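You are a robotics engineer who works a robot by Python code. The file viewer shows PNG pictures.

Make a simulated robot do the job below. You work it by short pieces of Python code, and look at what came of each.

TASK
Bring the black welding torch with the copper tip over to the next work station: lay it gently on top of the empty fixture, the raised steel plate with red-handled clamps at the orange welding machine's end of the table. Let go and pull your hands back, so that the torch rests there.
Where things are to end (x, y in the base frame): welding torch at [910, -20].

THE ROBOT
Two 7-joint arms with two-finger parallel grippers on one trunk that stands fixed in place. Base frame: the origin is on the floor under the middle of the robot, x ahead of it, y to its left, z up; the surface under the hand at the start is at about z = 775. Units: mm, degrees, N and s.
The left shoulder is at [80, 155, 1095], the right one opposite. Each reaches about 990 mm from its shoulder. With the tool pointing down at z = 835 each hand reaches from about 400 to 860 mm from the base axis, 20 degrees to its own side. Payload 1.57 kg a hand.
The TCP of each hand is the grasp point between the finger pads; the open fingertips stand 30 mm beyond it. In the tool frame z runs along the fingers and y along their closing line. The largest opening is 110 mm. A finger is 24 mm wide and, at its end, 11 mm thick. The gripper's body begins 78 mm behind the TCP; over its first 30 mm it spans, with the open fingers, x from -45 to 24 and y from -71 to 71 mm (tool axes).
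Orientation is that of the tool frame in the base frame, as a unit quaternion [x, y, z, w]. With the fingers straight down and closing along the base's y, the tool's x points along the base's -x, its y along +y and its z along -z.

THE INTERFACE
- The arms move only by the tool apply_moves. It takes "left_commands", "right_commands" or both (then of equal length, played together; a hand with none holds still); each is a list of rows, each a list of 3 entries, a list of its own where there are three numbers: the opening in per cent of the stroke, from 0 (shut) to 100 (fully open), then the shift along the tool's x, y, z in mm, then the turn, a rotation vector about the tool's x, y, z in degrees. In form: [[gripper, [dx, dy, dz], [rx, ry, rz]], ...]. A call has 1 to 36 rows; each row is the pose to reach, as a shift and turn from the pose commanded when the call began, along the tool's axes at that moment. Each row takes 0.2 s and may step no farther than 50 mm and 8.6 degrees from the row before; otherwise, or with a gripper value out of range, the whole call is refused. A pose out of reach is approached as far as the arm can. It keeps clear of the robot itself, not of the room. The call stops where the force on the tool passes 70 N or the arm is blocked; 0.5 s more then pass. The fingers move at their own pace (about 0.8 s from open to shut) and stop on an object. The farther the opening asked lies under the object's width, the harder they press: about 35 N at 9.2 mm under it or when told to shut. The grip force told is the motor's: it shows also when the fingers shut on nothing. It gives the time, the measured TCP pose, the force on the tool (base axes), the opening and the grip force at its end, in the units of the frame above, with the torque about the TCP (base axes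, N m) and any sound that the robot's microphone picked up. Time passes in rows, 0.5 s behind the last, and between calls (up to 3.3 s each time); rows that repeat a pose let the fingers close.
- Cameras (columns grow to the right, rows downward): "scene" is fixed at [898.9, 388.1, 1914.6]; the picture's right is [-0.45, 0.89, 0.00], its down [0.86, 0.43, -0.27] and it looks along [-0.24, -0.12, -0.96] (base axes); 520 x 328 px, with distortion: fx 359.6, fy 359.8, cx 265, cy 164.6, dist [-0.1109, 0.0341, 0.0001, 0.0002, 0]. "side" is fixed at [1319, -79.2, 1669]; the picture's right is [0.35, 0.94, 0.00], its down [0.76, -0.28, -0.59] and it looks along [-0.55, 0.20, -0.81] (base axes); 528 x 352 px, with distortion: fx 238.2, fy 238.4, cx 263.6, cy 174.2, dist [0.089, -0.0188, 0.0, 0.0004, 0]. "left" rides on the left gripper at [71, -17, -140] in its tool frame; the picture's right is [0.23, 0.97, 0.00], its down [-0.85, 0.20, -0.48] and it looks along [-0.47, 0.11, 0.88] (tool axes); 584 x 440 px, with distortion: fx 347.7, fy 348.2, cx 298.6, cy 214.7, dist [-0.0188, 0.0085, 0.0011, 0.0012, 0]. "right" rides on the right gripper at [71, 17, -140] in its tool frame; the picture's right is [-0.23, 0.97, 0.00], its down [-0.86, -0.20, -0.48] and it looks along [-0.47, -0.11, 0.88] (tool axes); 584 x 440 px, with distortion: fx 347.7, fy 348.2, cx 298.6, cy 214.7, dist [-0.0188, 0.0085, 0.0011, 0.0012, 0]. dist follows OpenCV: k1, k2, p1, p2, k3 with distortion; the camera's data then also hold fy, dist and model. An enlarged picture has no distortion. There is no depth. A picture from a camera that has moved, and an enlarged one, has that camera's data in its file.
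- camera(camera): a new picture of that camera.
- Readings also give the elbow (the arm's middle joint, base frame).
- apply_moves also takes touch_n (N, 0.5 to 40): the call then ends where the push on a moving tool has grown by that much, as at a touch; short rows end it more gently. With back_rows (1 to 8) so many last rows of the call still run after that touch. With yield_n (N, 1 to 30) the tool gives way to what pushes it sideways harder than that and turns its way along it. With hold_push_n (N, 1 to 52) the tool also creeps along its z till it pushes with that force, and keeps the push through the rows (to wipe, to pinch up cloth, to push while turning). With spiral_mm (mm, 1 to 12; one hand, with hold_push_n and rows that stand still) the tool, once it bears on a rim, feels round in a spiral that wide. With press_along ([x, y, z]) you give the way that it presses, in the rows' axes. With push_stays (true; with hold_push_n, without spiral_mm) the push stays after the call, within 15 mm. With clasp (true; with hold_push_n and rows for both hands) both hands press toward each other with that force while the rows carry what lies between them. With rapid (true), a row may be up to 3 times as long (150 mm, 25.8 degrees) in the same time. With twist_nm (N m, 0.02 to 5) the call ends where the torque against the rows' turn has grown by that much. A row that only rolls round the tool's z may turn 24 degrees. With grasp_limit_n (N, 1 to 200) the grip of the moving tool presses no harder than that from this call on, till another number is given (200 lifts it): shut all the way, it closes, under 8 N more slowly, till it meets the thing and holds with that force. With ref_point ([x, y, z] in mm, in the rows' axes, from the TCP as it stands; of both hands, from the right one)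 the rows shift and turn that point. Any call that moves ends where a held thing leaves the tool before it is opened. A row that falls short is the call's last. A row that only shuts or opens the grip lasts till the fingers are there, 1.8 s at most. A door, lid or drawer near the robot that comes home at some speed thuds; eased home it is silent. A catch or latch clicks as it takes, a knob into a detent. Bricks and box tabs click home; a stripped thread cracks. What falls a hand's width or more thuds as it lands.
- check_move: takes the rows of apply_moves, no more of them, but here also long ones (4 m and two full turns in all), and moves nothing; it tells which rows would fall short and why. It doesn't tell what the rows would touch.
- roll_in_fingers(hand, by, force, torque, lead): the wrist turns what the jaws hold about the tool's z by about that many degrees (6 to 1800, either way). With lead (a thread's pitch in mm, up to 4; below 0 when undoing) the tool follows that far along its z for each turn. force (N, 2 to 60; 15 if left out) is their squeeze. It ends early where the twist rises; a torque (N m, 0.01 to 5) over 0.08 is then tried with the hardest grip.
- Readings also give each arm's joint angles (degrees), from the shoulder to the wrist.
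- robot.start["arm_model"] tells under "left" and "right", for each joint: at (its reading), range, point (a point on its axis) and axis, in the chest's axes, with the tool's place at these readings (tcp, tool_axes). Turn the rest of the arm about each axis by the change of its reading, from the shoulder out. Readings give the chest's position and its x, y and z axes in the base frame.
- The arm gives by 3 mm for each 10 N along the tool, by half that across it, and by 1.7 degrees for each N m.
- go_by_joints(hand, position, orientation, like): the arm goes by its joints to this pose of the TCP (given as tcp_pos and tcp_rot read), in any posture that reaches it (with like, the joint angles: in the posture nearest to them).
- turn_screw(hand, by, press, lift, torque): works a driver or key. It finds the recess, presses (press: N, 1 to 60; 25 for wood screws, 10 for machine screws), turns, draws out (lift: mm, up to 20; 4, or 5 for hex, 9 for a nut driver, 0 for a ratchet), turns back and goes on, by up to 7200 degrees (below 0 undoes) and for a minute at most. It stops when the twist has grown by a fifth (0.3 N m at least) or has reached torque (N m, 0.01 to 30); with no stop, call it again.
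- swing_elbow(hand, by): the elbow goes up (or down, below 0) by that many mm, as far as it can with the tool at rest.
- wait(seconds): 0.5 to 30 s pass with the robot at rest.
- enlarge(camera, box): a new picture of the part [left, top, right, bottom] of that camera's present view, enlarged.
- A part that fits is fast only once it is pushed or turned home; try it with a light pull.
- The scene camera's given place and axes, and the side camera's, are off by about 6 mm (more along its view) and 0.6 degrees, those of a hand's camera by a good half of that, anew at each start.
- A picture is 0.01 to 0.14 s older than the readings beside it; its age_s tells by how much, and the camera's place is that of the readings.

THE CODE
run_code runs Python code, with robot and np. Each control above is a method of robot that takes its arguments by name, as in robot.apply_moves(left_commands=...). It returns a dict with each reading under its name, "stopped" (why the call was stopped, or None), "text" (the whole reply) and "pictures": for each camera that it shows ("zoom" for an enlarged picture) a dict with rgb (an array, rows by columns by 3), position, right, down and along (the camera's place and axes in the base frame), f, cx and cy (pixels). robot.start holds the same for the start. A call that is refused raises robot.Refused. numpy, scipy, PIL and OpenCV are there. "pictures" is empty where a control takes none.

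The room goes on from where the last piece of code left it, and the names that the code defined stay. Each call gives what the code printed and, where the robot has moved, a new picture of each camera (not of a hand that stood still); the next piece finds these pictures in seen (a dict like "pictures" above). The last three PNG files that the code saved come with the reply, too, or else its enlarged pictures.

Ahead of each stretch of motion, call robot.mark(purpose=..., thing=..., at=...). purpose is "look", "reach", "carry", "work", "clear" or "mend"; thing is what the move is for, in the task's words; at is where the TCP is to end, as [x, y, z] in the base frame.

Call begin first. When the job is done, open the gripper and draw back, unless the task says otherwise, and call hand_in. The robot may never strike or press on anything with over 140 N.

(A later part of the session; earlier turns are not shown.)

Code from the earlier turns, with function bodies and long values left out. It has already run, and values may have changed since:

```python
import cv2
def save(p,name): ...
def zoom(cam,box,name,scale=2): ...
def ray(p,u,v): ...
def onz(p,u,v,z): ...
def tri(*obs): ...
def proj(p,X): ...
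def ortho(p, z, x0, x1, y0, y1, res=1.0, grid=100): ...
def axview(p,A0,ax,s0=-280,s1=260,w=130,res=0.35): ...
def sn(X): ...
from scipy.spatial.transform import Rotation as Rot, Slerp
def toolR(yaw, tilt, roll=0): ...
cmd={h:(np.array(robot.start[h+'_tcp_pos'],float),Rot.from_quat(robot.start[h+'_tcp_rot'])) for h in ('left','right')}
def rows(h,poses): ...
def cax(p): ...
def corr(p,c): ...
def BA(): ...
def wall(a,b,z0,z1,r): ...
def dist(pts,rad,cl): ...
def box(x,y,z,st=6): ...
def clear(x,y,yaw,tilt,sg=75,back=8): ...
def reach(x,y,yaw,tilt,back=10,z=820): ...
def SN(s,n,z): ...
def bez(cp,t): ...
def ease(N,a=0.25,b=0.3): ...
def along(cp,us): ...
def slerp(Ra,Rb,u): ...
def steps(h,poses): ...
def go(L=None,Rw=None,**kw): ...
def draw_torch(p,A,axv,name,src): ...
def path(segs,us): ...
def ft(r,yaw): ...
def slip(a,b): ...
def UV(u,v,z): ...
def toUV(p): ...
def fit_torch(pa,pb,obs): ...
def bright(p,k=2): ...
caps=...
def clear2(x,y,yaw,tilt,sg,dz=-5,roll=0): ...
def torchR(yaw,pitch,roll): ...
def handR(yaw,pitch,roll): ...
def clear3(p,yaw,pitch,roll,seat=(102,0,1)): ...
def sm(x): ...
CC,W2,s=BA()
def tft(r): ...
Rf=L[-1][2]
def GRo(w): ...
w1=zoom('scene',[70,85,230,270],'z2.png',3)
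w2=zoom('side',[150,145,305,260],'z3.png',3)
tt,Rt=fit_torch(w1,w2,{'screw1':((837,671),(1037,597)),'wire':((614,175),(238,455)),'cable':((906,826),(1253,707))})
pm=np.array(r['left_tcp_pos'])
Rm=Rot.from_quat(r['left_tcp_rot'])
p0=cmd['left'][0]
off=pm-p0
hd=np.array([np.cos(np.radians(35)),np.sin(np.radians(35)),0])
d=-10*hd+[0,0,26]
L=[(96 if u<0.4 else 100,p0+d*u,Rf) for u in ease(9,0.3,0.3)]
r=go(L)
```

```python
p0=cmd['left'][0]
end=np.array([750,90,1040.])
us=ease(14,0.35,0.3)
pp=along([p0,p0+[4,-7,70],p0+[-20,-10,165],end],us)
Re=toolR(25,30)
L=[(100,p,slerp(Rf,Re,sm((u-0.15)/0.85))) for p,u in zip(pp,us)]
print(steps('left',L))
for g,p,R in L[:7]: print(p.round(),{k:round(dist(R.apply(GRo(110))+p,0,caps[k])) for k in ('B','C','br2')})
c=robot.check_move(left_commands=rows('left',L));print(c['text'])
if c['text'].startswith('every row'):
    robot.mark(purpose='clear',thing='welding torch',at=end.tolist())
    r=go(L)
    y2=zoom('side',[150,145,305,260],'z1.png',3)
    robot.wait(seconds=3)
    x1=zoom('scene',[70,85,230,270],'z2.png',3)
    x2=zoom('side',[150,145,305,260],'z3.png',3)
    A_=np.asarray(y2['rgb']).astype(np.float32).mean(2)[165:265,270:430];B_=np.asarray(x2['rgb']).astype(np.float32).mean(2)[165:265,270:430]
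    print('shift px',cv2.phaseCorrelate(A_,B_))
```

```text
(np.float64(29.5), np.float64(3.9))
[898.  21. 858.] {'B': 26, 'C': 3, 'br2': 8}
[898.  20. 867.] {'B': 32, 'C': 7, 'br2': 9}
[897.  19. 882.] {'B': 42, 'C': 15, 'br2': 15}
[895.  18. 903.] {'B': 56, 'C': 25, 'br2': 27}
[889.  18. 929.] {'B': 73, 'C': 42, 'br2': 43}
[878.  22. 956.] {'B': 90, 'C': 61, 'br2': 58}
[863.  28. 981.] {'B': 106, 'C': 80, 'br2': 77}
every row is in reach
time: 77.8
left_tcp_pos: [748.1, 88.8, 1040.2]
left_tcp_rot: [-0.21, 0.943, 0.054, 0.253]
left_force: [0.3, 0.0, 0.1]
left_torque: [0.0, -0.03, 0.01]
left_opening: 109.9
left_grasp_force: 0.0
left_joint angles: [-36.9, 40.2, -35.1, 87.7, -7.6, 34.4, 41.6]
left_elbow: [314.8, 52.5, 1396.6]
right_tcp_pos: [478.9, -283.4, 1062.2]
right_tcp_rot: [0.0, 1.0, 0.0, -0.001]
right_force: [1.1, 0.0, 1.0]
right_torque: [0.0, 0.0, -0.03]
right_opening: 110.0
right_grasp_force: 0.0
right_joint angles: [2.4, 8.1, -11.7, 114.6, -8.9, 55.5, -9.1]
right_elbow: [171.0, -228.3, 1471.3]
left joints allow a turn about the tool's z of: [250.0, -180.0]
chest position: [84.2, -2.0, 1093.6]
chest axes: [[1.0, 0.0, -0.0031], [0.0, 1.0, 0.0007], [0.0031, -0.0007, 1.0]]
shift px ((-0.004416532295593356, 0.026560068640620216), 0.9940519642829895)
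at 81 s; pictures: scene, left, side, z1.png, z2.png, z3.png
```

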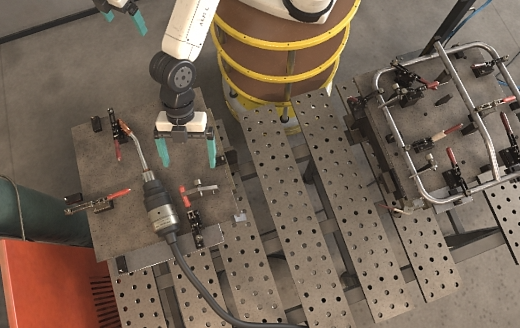

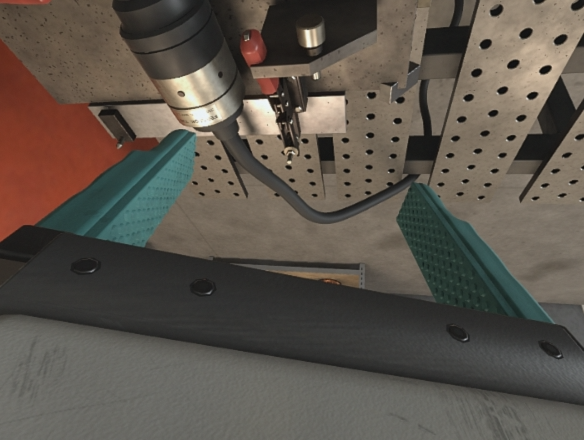

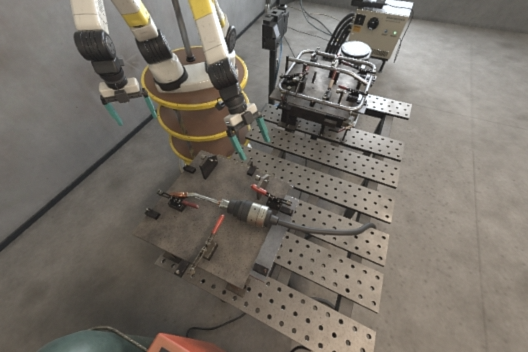

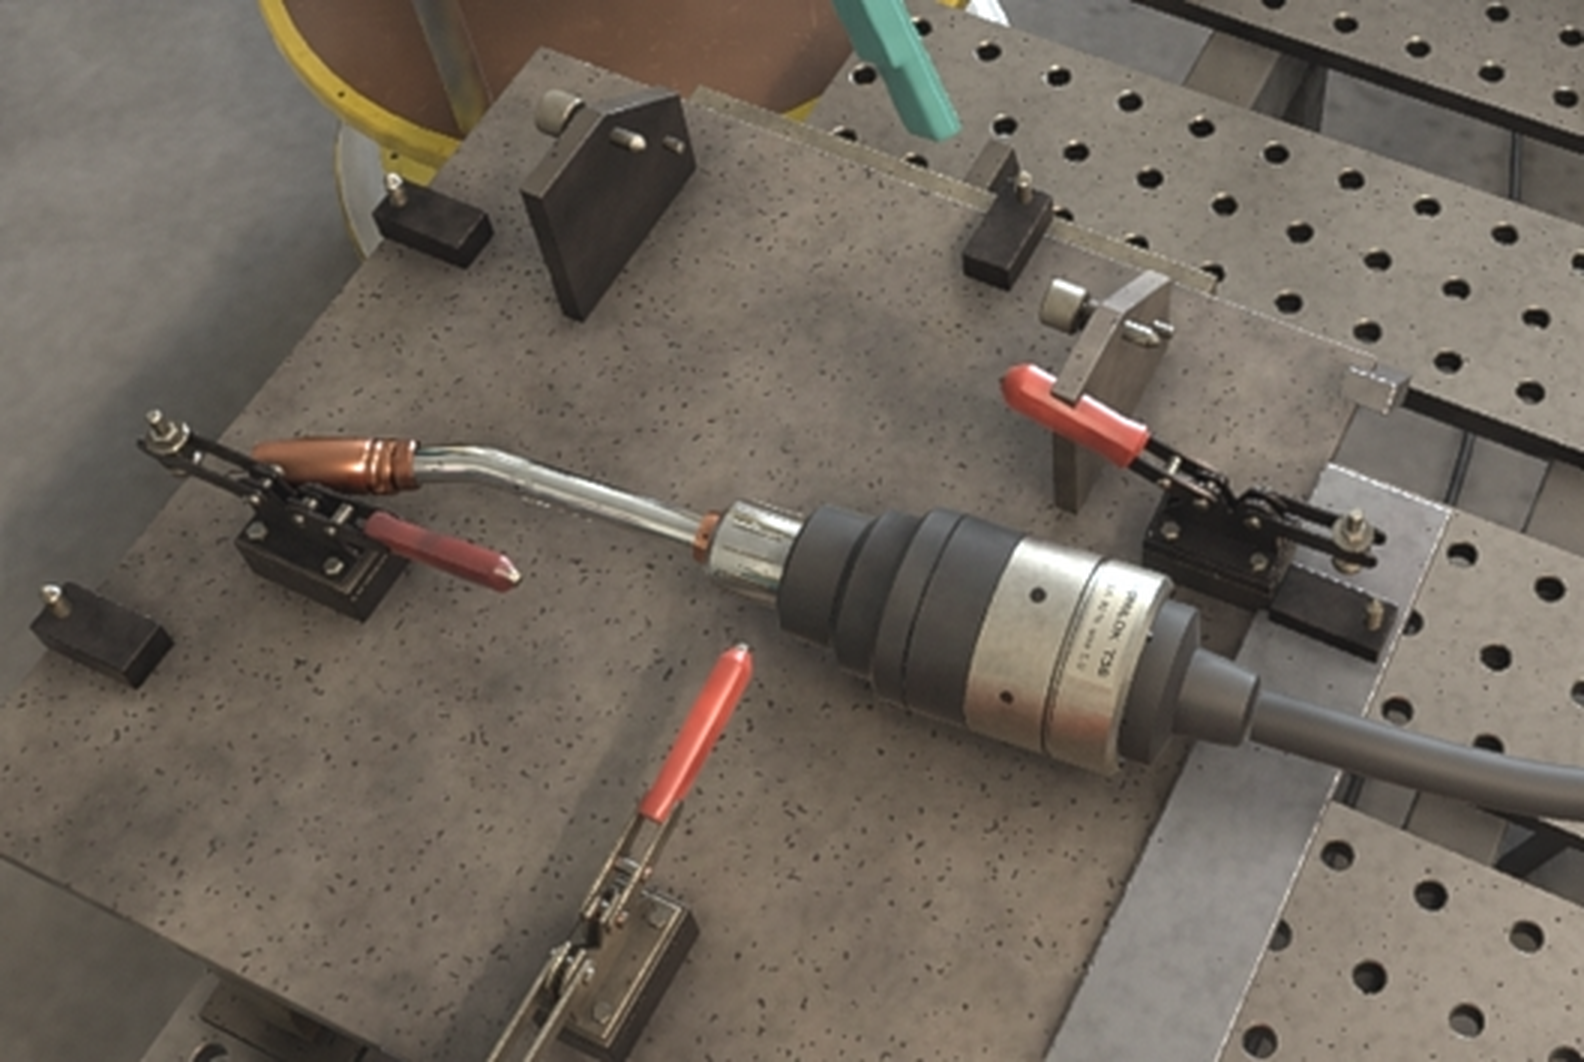

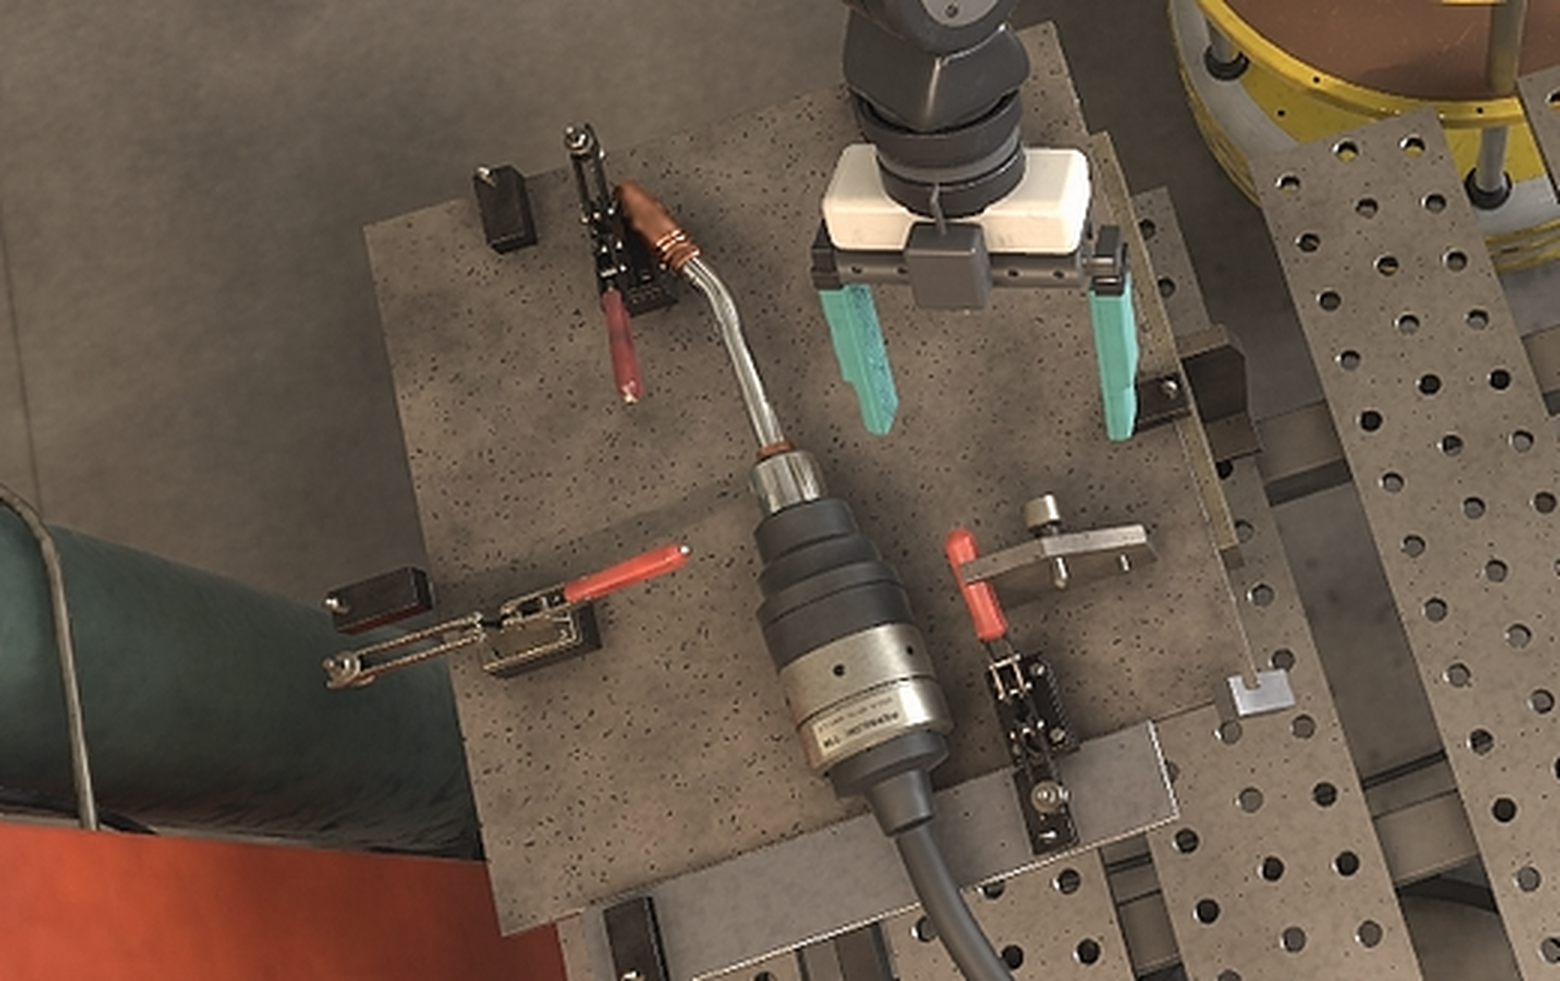

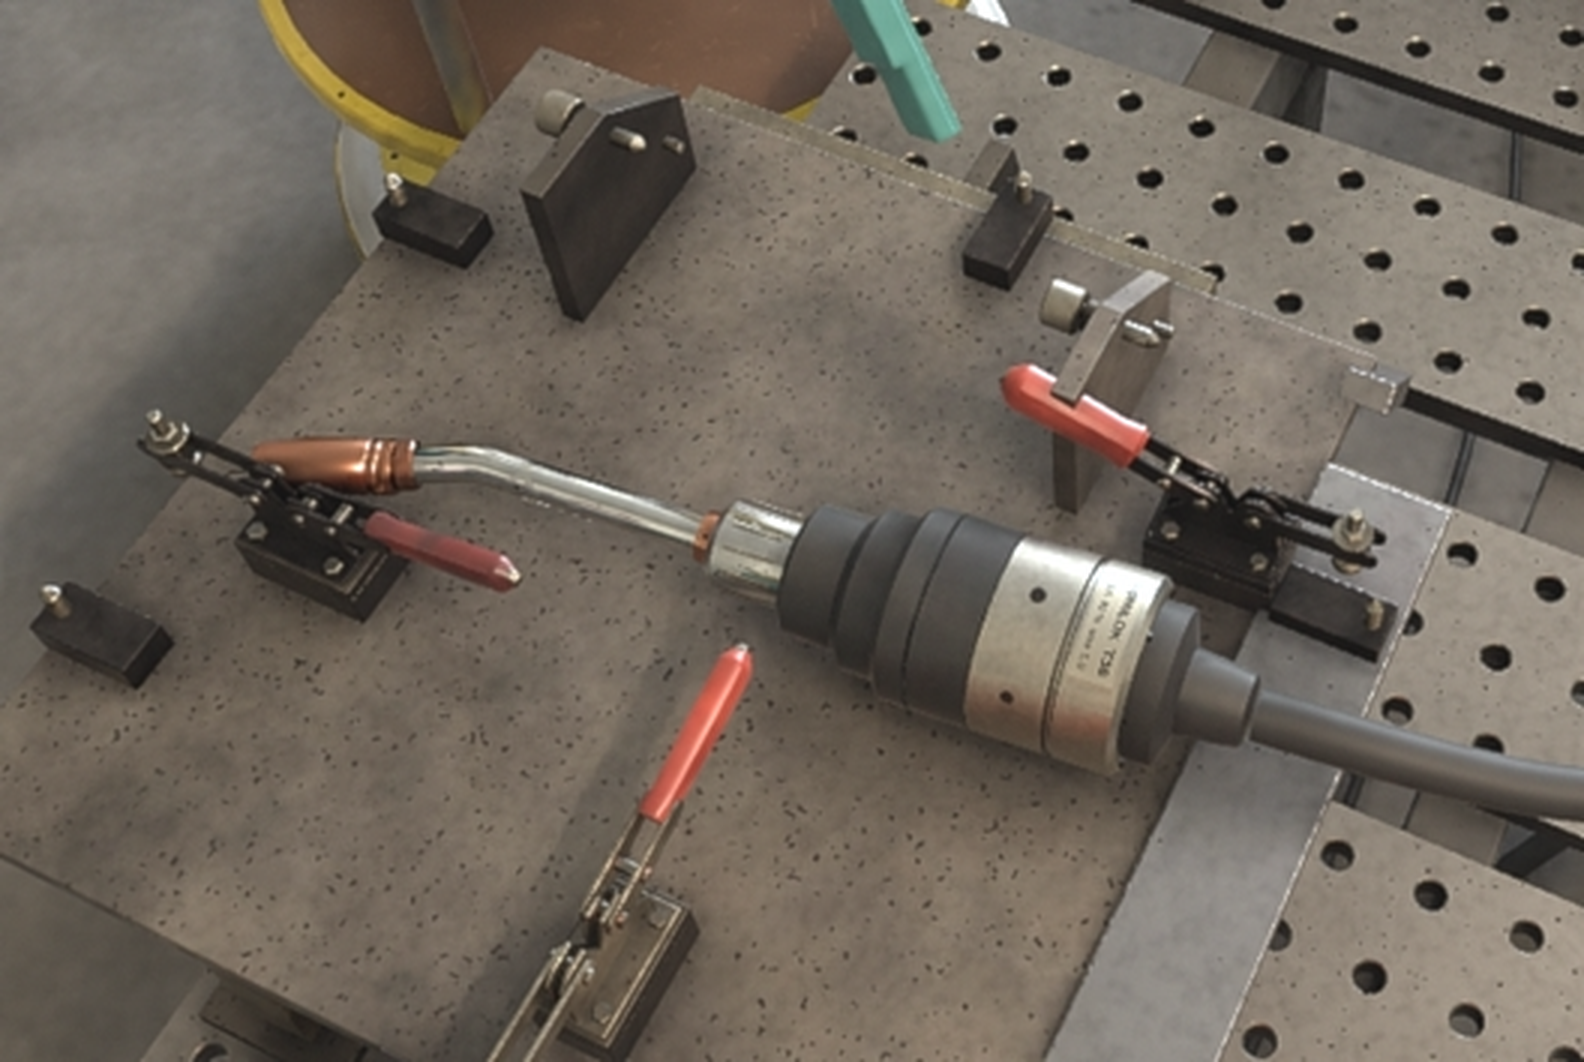

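Request:
hand_in()

```text
Handed in.
```

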